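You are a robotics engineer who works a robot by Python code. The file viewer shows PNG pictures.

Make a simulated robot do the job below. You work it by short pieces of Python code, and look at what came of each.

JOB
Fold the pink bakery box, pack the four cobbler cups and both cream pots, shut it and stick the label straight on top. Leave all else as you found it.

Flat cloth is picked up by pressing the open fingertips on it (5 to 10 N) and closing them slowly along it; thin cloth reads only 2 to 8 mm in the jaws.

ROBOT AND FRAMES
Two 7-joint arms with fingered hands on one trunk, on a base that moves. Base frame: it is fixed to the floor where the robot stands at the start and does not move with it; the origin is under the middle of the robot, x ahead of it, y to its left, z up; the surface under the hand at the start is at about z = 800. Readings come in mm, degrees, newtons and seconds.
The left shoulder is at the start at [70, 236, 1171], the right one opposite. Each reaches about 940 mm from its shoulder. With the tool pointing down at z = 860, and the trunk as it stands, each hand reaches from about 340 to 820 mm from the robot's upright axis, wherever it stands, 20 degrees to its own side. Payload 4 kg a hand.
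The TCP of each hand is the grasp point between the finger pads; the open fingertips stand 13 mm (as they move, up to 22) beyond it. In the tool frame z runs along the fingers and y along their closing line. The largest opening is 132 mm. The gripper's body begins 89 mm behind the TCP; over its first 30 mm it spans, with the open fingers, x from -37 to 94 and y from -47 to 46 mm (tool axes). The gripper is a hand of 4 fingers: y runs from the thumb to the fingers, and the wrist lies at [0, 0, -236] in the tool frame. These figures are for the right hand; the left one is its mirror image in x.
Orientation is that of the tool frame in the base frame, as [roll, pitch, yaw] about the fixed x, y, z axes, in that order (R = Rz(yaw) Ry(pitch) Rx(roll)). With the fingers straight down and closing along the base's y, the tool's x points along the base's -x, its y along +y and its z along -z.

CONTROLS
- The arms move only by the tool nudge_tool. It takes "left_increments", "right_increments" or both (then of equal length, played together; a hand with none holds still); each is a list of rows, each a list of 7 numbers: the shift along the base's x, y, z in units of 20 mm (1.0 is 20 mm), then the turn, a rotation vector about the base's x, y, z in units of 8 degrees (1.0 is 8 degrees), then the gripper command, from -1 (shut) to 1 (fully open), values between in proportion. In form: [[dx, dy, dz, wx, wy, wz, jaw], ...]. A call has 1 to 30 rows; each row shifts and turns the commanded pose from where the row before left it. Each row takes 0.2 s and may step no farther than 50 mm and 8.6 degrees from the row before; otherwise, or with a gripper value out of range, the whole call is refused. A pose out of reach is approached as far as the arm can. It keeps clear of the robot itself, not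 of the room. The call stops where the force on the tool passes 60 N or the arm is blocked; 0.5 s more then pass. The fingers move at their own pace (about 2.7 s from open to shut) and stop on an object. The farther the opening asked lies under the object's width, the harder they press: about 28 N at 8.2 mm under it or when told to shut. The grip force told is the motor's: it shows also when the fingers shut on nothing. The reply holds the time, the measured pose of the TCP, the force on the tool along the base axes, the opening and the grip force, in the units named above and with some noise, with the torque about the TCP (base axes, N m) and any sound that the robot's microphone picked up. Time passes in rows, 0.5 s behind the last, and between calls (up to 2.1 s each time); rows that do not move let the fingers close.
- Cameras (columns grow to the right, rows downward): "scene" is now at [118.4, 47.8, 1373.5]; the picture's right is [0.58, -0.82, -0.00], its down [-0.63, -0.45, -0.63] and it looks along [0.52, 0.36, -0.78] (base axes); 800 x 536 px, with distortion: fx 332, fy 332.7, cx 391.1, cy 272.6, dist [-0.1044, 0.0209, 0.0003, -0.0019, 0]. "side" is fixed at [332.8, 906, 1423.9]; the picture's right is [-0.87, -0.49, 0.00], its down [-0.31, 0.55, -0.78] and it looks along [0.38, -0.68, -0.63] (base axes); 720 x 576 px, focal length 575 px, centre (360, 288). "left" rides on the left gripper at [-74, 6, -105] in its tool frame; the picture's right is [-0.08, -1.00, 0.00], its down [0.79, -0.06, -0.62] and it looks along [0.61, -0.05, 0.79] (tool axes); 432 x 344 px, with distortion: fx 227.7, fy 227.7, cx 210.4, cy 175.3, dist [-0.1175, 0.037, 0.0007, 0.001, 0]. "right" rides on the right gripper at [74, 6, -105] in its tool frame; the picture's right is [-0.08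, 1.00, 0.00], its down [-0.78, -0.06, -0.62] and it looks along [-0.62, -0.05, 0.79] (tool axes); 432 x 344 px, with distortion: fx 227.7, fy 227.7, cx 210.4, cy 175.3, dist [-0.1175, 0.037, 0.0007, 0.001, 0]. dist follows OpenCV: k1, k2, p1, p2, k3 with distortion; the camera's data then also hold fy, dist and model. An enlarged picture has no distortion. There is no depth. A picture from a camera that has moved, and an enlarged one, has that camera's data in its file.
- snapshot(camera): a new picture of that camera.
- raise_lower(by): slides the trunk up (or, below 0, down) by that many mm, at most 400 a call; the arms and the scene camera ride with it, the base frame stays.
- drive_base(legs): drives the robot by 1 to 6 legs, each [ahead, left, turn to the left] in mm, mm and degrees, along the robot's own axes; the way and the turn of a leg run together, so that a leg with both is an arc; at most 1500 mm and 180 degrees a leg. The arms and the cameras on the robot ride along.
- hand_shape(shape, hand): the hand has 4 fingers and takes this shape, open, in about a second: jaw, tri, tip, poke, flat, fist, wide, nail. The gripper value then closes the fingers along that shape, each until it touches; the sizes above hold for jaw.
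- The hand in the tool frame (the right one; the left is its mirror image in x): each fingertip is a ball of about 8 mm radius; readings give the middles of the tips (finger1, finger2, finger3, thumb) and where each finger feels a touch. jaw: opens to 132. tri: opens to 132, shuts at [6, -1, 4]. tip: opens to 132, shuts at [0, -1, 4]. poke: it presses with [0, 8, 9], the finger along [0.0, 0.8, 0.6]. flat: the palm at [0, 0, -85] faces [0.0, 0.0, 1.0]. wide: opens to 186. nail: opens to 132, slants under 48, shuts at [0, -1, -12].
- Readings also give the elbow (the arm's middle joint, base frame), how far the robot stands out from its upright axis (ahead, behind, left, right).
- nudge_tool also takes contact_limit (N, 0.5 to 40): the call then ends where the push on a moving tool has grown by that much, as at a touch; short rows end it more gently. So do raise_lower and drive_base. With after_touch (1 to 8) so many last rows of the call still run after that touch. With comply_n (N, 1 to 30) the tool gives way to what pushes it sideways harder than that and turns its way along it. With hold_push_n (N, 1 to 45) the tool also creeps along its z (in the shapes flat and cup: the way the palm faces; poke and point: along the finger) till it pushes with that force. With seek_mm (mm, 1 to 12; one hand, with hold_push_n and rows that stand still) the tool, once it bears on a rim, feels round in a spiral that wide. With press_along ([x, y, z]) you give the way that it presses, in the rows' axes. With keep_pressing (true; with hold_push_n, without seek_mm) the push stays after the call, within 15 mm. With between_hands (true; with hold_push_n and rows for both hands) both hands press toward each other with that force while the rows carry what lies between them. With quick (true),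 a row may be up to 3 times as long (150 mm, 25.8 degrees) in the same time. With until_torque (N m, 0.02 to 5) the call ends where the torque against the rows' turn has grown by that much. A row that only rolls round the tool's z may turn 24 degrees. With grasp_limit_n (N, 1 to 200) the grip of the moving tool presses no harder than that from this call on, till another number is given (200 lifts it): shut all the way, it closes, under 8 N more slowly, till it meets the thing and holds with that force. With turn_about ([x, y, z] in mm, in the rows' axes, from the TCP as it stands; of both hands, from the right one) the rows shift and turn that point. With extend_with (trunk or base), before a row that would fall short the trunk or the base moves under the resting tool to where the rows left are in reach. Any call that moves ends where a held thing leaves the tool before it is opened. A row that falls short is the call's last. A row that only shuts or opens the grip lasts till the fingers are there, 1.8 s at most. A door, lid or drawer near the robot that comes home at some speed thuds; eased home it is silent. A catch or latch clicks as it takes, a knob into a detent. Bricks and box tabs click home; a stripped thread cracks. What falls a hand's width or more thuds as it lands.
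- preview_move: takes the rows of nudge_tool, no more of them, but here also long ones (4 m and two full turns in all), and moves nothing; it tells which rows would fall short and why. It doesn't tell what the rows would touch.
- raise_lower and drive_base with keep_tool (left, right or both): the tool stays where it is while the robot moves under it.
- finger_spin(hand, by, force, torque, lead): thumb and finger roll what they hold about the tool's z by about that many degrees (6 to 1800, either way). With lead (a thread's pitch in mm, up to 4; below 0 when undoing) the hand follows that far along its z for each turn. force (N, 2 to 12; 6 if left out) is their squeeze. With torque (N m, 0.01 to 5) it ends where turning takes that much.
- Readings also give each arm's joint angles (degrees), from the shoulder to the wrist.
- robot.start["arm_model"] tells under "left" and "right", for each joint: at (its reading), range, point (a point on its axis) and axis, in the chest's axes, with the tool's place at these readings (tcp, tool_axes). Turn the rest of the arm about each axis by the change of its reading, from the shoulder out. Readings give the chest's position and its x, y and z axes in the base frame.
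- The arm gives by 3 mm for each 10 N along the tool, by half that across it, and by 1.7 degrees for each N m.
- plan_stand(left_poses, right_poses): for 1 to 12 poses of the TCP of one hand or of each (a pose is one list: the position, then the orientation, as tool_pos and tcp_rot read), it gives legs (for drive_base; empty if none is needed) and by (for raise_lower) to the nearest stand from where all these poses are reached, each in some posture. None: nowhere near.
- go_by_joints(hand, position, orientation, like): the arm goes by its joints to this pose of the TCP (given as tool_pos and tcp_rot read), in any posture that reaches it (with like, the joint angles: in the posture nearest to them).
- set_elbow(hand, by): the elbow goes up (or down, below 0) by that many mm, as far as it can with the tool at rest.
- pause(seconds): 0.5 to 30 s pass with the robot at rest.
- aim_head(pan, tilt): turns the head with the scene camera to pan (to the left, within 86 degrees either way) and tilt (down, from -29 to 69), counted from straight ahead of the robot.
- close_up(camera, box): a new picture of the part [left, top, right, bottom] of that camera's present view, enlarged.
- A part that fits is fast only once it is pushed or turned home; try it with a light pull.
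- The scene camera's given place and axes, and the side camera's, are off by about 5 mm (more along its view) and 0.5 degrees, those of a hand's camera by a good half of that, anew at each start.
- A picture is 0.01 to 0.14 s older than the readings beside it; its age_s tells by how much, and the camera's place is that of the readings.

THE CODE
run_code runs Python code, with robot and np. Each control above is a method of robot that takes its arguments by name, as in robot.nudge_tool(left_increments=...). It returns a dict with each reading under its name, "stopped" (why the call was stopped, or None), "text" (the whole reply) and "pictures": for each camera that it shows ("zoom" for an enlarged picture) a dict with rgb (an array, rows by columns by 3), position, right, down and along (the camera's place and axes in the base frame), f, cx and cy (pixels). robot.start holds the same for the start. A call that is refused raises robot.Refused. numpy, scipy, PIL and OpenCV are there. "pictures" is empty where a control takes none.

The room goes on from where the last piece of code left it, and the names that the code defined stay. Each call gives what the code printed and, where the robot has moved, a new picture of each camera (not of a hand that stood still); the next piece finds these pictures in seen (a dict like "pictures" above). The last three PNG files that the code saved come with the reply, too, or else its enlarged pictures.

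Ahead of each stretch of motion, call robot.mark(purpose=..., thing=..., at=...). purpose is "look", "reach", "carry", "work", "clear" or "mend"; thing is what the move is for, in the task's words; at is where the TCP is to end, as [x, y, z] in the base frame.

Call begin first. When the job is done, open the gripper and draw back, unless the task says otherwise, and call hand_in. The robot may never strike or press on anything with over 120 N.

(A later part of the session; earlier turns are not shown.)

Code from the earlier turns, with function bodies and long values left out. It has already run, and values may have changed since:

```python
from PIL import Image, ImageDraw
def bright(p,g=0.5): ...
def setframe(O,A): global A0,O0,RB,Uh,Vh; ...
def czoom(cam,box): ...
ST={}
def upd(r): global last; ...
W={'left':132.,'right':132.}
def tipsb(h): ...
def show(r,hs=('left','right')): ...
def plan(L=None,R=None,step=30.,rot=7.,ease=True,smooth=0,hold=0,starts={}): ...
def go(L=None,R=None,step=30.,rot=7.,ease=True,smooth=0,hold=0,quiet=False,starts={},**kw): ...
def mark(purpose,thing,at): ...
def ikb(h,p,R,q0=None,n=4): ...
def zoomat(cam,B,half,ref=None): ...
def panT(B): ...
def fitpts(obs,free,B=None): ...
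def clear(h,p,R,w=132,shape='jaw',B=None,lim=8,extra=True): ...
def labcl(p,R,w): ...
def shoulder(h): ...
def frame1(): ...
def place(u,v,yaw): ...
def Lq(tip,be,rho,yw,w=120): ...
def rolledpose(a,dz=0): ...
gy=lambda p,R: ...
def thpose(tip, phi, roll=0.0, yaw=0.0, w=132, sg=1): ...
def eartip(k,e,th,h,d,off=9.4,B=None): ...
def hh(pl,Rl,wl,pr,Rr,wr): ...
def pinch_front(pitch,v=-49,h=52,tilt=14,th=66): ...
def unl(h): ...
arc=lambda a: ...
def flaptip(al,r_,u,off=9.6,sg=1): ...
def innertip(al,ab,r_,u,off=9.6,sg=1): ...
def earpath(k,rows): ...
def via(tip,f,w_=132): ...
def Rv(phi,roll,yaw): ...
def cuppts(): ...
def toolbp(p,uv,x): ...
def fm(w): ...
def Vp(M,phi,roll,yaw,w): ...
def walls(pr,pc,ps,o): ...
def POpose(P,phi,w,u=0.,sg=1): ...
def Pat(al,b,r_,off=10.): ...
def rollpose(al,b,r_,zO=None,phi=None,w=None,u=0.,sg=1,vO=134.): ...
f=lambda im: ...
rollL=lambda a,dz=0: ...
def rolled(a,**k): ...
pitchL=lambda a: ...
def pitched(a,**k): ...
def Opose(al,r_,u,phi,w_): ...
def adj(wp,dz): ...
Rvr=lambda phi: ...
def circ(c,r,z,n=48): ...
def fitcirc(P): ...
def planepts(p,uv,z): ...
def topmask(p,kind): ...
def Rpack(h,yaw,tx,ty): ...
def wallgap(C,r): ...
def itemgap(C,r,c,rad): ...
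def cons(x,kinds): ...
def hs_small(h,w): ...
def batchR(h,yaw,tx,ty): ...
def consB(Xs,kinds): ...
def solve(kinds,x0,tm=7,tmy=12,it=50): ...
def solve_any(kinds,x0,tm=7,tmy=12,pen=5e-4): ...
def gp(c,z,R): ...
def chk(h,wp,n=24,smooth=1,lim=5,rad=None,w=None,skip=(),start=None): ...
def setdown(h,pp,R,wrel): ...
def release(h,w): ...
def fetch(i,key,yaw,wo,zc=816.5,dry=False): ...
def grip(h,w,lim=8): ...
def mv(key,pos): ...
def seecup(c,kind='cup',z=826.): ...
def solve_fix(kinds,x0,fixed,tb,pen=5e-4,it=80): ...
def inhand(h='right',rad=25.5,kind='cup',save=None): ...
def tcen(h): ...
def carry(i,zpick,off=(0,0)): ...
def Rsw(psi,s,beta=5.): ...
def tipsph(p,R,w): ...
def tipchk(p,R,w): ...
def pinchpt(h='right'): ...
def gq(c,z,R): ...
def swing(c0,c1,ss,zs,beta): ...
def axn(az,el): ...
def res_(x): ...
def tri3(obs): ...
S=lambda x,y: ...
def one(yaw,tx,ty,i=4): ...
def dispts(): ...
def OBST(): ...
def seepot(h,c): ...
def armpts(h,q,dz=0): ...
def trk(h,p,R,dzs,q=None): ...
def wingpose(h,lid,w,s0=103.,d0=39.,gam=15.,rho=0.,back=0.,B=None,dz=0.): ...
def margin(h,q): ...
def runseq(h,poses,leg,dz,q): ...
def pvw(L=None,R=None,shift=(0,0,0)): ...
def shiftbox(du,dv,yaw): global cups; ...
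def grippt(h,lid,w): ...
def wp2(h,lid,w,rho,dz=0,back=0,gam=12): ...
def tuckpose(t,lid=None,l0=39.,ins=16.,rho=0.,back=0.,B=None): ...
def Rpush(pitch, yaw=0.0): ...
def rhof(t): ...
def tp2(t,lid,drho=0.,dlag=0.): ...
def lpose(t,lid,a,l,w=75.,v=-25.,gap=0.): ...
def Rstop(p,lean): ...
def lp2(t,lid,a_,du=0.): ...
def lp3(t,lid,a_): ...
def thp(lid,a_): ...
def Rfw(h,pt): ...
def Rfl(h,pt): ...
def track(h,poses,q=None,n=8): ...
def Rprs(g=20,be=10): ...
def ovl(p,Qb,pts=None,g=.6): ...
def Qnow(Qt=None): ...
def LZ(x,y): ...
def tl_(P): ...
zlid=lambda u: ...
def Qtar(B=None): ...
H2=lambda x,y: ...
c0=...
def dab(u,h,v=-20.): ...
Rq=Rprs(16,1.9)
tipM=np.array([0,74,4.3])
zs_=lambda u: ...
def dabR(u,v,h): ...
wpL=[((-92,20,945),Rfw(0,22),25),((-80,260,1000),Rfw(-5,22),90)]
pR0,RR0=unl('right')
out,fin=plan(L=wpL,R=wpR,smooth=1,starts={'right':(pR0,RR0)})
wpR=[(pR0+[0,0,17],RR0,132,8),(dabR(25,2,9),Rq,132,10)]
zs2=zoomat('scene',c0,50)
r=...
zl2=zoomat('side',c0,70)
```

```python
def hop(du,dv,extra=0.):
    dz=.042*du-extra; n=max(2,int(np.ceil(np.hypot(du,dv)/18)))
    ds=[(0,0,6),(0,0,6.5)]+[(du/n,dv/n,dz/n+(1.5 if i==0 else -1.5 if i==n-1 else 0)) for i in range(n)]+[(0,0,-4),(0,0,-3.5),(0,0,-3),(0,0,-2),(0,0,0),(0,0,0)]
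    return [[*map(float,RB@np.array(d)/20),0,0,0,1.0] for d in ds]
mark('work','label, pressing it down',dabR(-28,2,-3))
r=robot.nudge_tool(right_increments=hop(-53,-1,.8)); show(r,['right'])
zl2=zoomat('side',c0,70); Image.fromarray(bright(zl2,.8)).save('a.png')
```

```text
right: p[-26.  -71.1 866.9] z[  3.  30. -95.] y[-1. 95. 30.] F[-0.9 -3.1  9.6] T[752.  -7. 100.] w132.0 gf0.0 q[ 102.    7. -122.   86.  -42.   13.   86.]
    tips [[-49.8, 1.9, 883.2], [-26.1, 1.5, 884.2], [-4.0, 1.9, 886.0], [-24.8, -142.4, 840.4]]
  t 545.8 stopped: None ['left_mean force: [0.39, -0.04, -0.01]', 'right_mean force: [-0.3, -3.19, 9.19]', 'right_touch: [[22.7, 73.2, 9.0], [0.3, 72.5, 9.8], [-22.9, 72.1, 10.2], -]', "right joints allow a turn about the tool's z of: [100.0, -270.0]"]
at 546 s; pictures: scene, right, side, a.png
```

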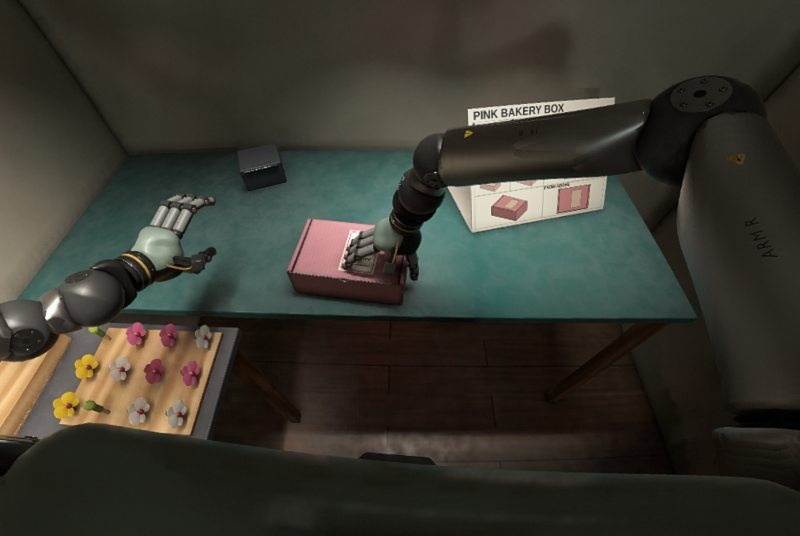

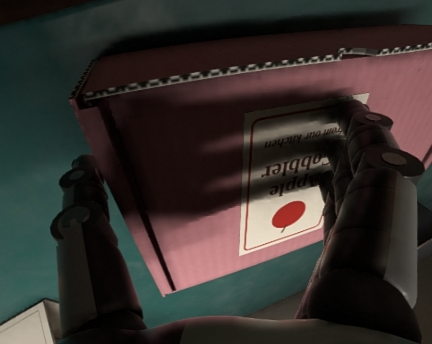

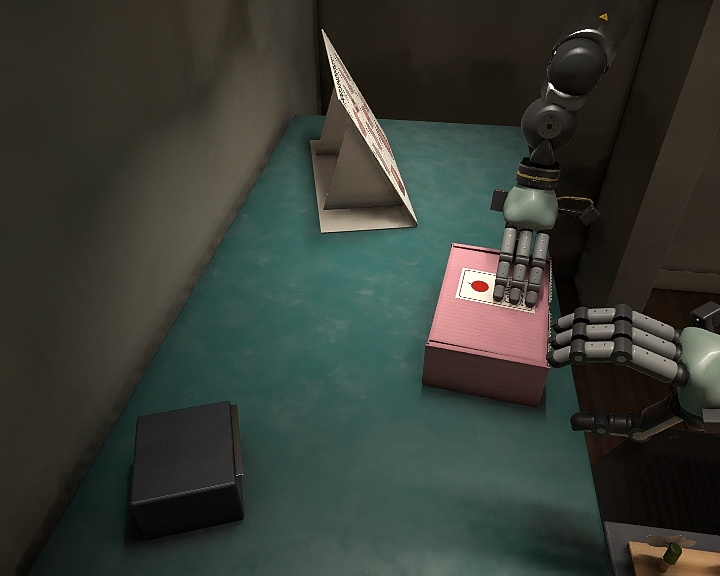

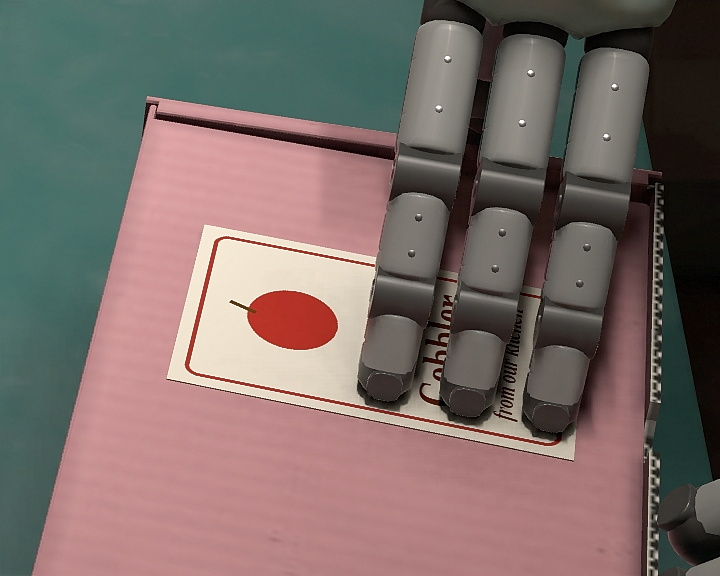

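```python
for (du,dv),(u,v) in zip(((0,-22),(0,-22),(51,0),(-4,22)),((-27,-20),(-27,-42),(24,-42),(20,-20))):
    mark('work','label, pressing it down',dabR(u,v,-3))
    r=robot.nudge_tool(right_increments=hop(du,dv,.8 if du>0 else 0)); upd(r)
    print(tipsb('right')[:3].round(0).tolist(),r['right_mean force'],[t is not None for t in r['right_touch']],r['stopped'])
    if r['stopped']: break
zl2=zoomat('side',c0,70); Image.fromarray(bright(zl2,.8)).save('a.png')
```

```text
[[-52.0, -21.0, 882.0], [-28.0, -21.0, 883.0], [-6.0, -21.0, 885.0]] [0.21, -3.75, 10.14] [True, True, True, False] None
[[-52.0, -40.0, 883.0], [-29.0, -40.0, 884.0], [-6.0, -40.0, 886.0]] [0.49, -2.97, 8.79] [True, True, True, False] None
[[-0.0, -41.0, 884.0], [23.0, -41.0, 884.0], [45.0, -40.0, 886.0]] [-1.0, -1.56, 9.7] [True, True, True, False] None
[[-3.0, -18.0, 886.0], [20.0, -19.0, 886.0], [42.0, -19.0, 888.0]] [0.07, -3.7, 9.91] [True, True, True, False] None
at 556 s; pictures: scene, right, side, a.png
```

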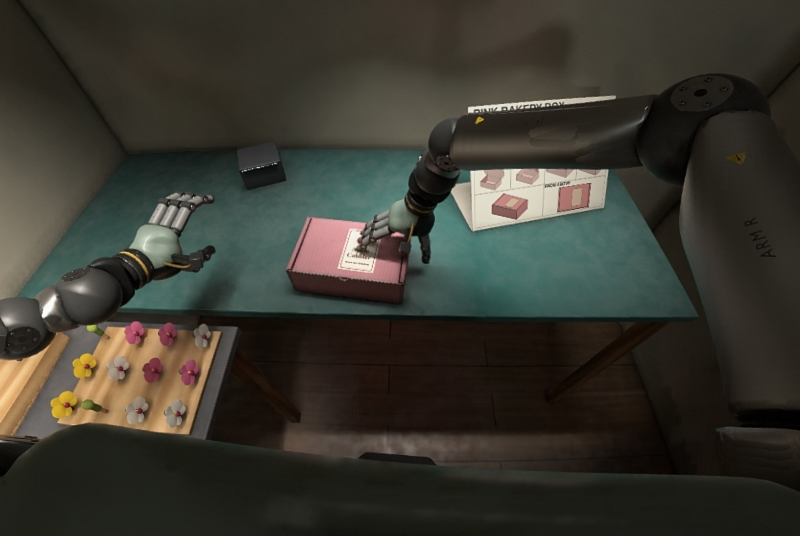

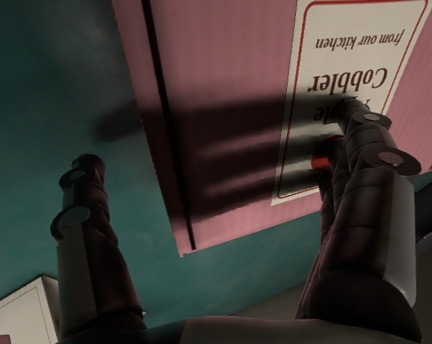

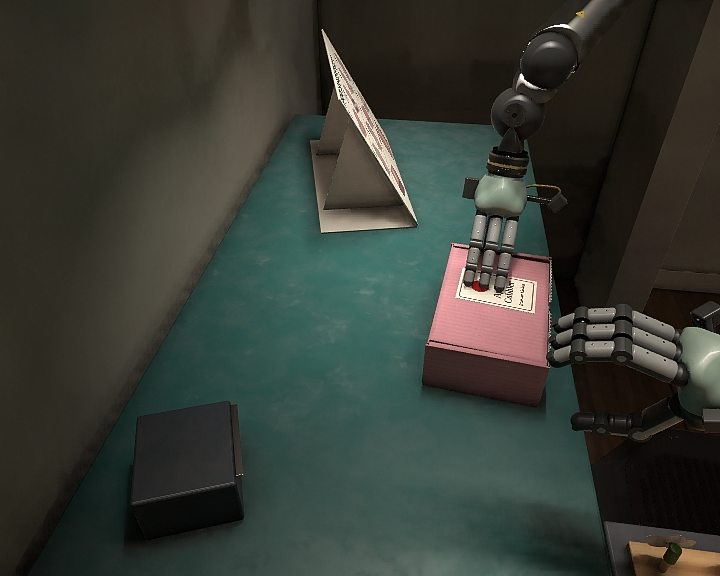

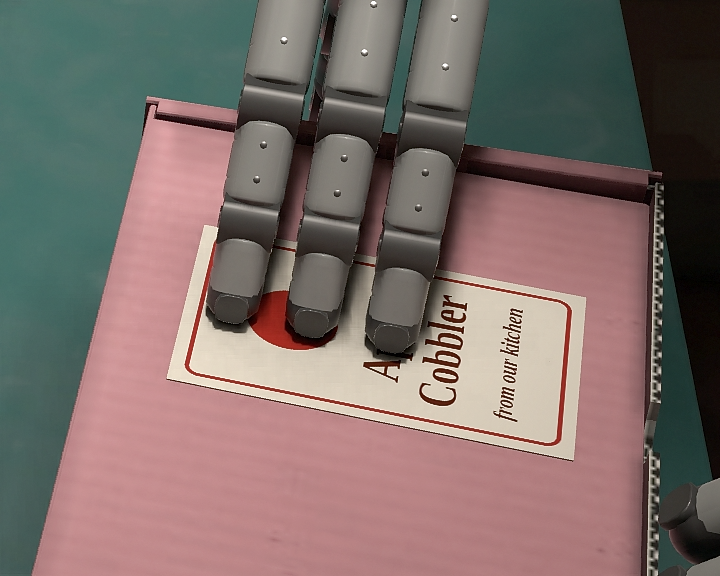

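```python
rz_=czoom('right',[230,0,432,220]); Image.fromarray(bright(rz_,.55)).resize((864,686)).save('c.png')
pR0,RR0=unl('right')
wpR=[(pR0+[0,0,16],RR0,132,8),(pR0+[-8,-25,70],RR0,132,22),((-70,-290,1020),RR0,132)]
chk('right',wpR,n=14,lim=6,start=(pR0,RR0))
out,fin=plan(R=wpR,smooth=1,starts={'right':(pR0,RR0)}); t_=robot.preview_move(**out)['text']; print(t_.split('\n')[0])
if t_.startswith('every row'):
    mark('clear','box with its label',wpR[-1][0])
    r=go(R=wpR,smooth=1,starts={'right':(pR0,RR0)}); show(r,['left'])
    a=czoom('side',[410,235,590,415]); b=czoom('scene',[275,205,425,315]); Image.fromarray(bright(a,.7)).save('a.png'); Image.fromarray(bright(b,.7)).save('b.png')
```

```text
(0, [21.0, -91.0, 866.0], ['lid:f+23d -5o'])
(1, [21.0, -91.0, 870.0], ['lid:f+23d -0o'])
every row is in reach
right: p[ -70.8 -291.5 1016.2] z[  3.  28. -96.] y[-1. 96. 28.] F[-0.3 -0.   0.9] T[ 7. 29.  0.] w131.6 gf0.0 q[ 127.   43. -124.  116.  -55.   23.   77.]
    tips [[-94.2, -219.7, 1032.1], [-71.2, -219.6, 1032.0], [-48.4, -218.9, 1032.5], [-69.5, -363.4, 991.5]]
  t 559.1 stopped: None ["right joints allow a turn about the tool's z of: [100.0, -250.0]"]
left: p[-81.2 260.7 998.2] z[ 92.  -8. -37.] y[37. -3. 93.] F[ 0.1 -1.3 -0.2] T[ 24. -27.  10.] w89.0 gf0.0 q[  4. 109. -52. 133.  30. -22.  83.]
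    tips [[-58.9, 234.9, 1045.2], [-55.5, 259.0, 1044.8], [-54.3, 281.6, 1044.3], [-97.9, 262.1, 946.1]]
  t 559.1 stopped: None ["right joints allow a turn about the tool's z of: [100.0, -250.0]"]
at 559 s; pictures: scene, right, side, c.png, a.png, b.png
```

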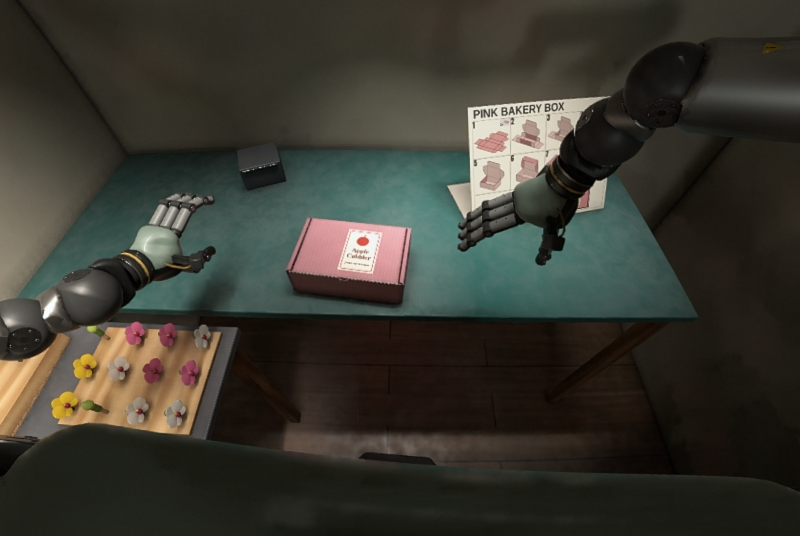

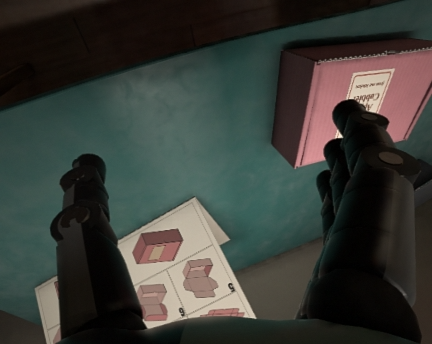

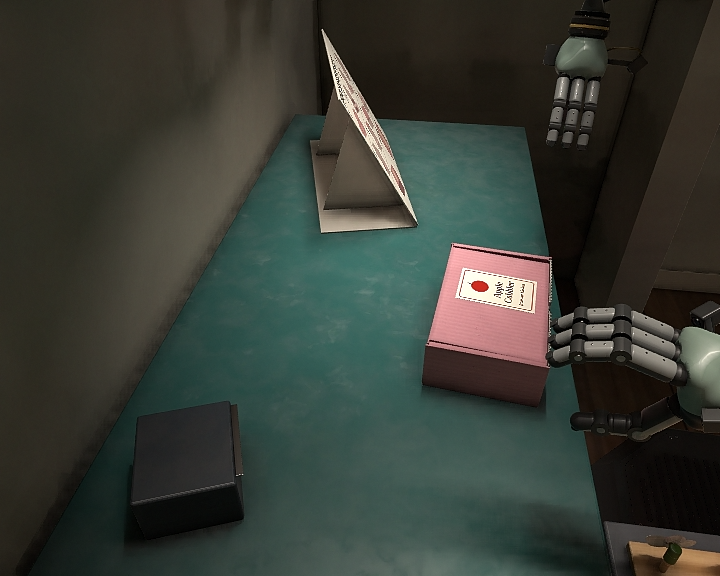

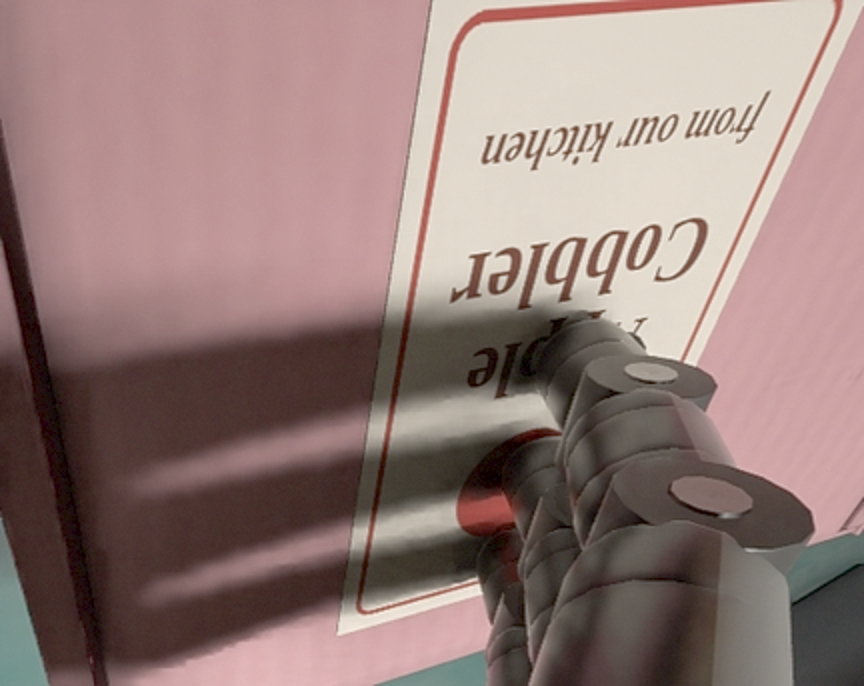

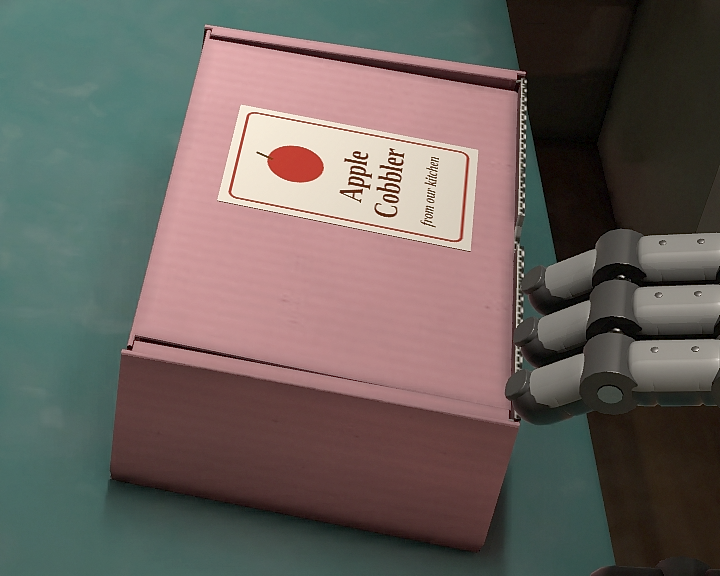

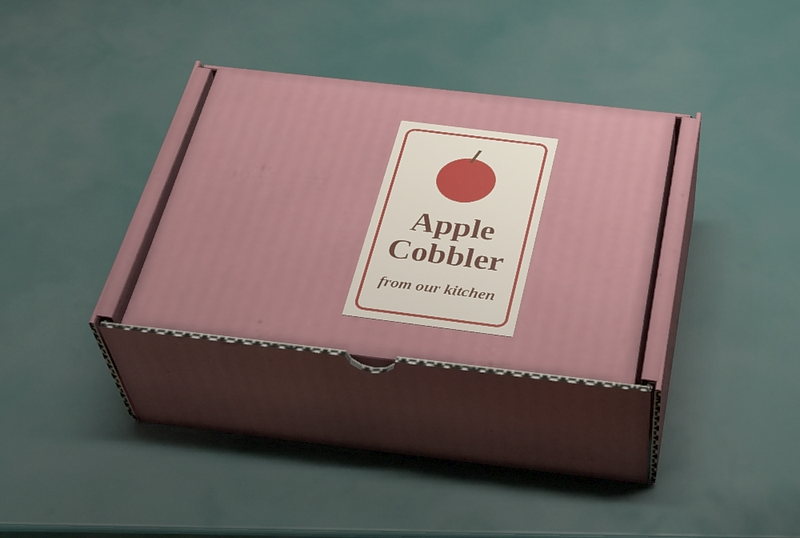

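```python
obs=[(a,(110,478),'oL',(80.3,123,-1.35)),(a,(480,552),'oL',(-80.3,123,-1.35)),(a,(121,351),'oL',(80.3,201.3,-1.35)),(a,(206,25),'back',(157,-119.5,-1.35)),(a,(517,90),'lid',(311,-111.6,-1.35)),
(b,(135,423),'oL',(-80.3,123,-1.35)),(b,(655,486),'oR',(-80.3,-123,-1.35)),(b,(90,323),'oL',(-80.3,201.3,-1.35)),(b,(662,391),'oR',(-80.3,-201.3,-1.35)),(b,(196,62),'oL',(80.3,201.3,-1.35)),(b,(701,114),'oR',(80.3,-201.3,-1.35))]
B1=fitpts(obs,['du','dv','yaw','lid']); Tb=panT(B1)['base']
Cs=np.array([(tri3([(a,p),(b,q)])[0]-[*Tb[1][:2],0])@Tb[0] for p,q in (((241,105),(558,139)),((218,201),(401,121)),((471,250),(343,315)),((477,149),(513,336)))])
print(Cs); ax=(Cs[0]+Cs[1]-Cs[2]-Cs[3])/2; print('centre',Cs.mean(0),'yaw',np.degrees(np.arctan2(ax[1],ax[0])))
s0=robot.start['pictures']['side']['rgb']; s1=robot.snapshot(camera='side')['pictures']['side']['rgb']
Image.fromarray(np.hstack([s0,s1])).save('a.png')
fz=czoom('scene',[0,300,260,450]); Image.fromarray(np.hstack([robot.start['pictures']['scene']['rgb'],bright(fz,.8)[:536]])).save('b.png')
```

```text
{'du': -0.5, 'dv': -0.4, 'yaw': -0.2, 'lid': 91.6} res [0.8 0.8 0.9 2.4 1.7 1.5 0.2 0.2 0.7 0.6 0.3]
[[ 54.5 -59.1 879. ]
 [ 55.4  16.8 878.9]
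 [-58.4  17.8 876. ]
 [-58.8 -57.6 875.9]]
centre [ -1.8 -20.5 877.5] yaw -0.6237652913220897
at 559 s; pictures: a.png, b.png
```

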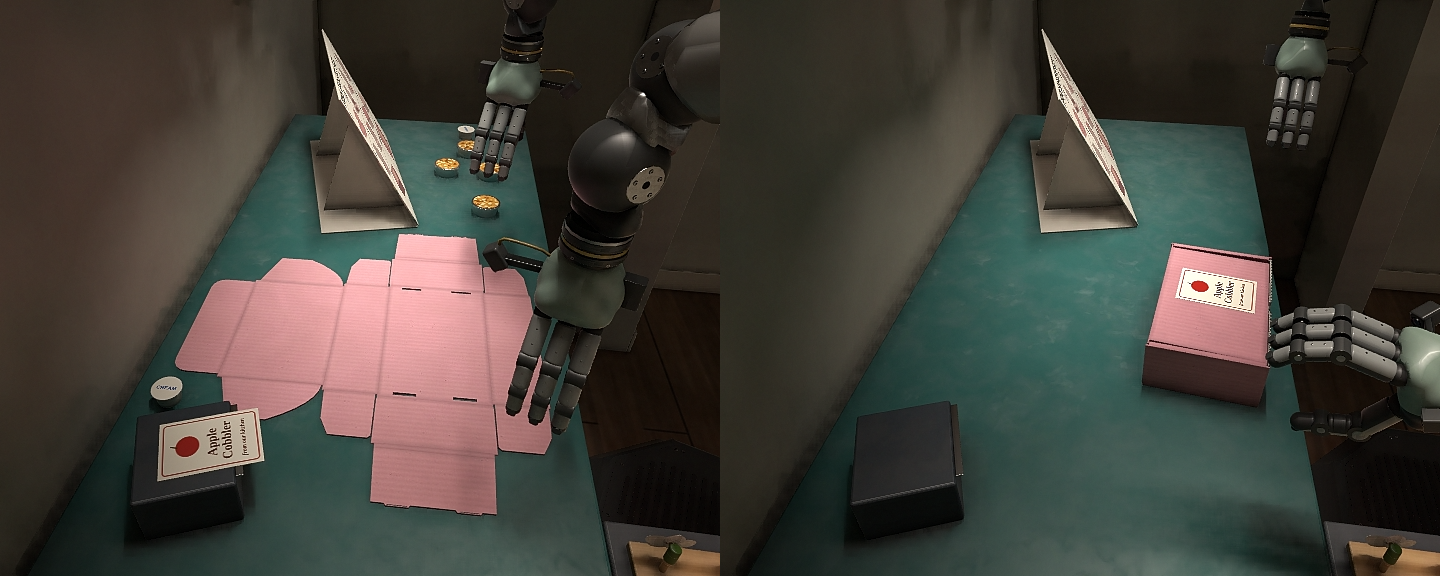

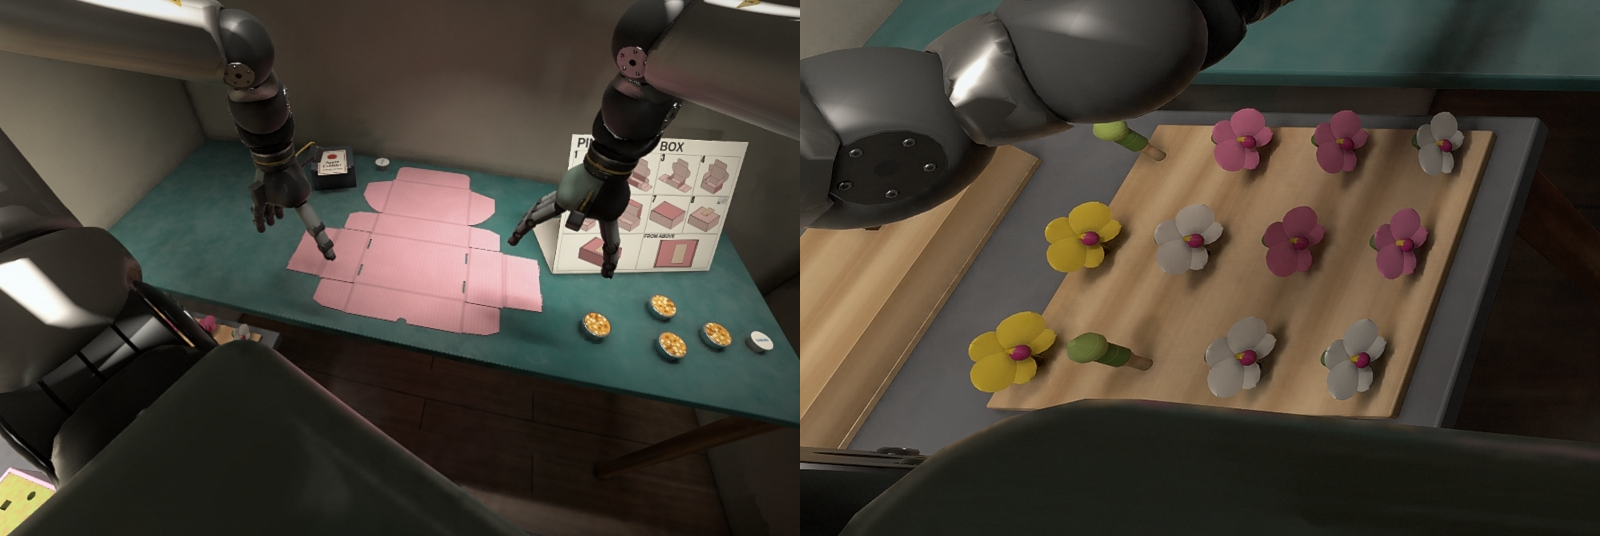

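Request:
hand_in()

```text
Handed in.
```

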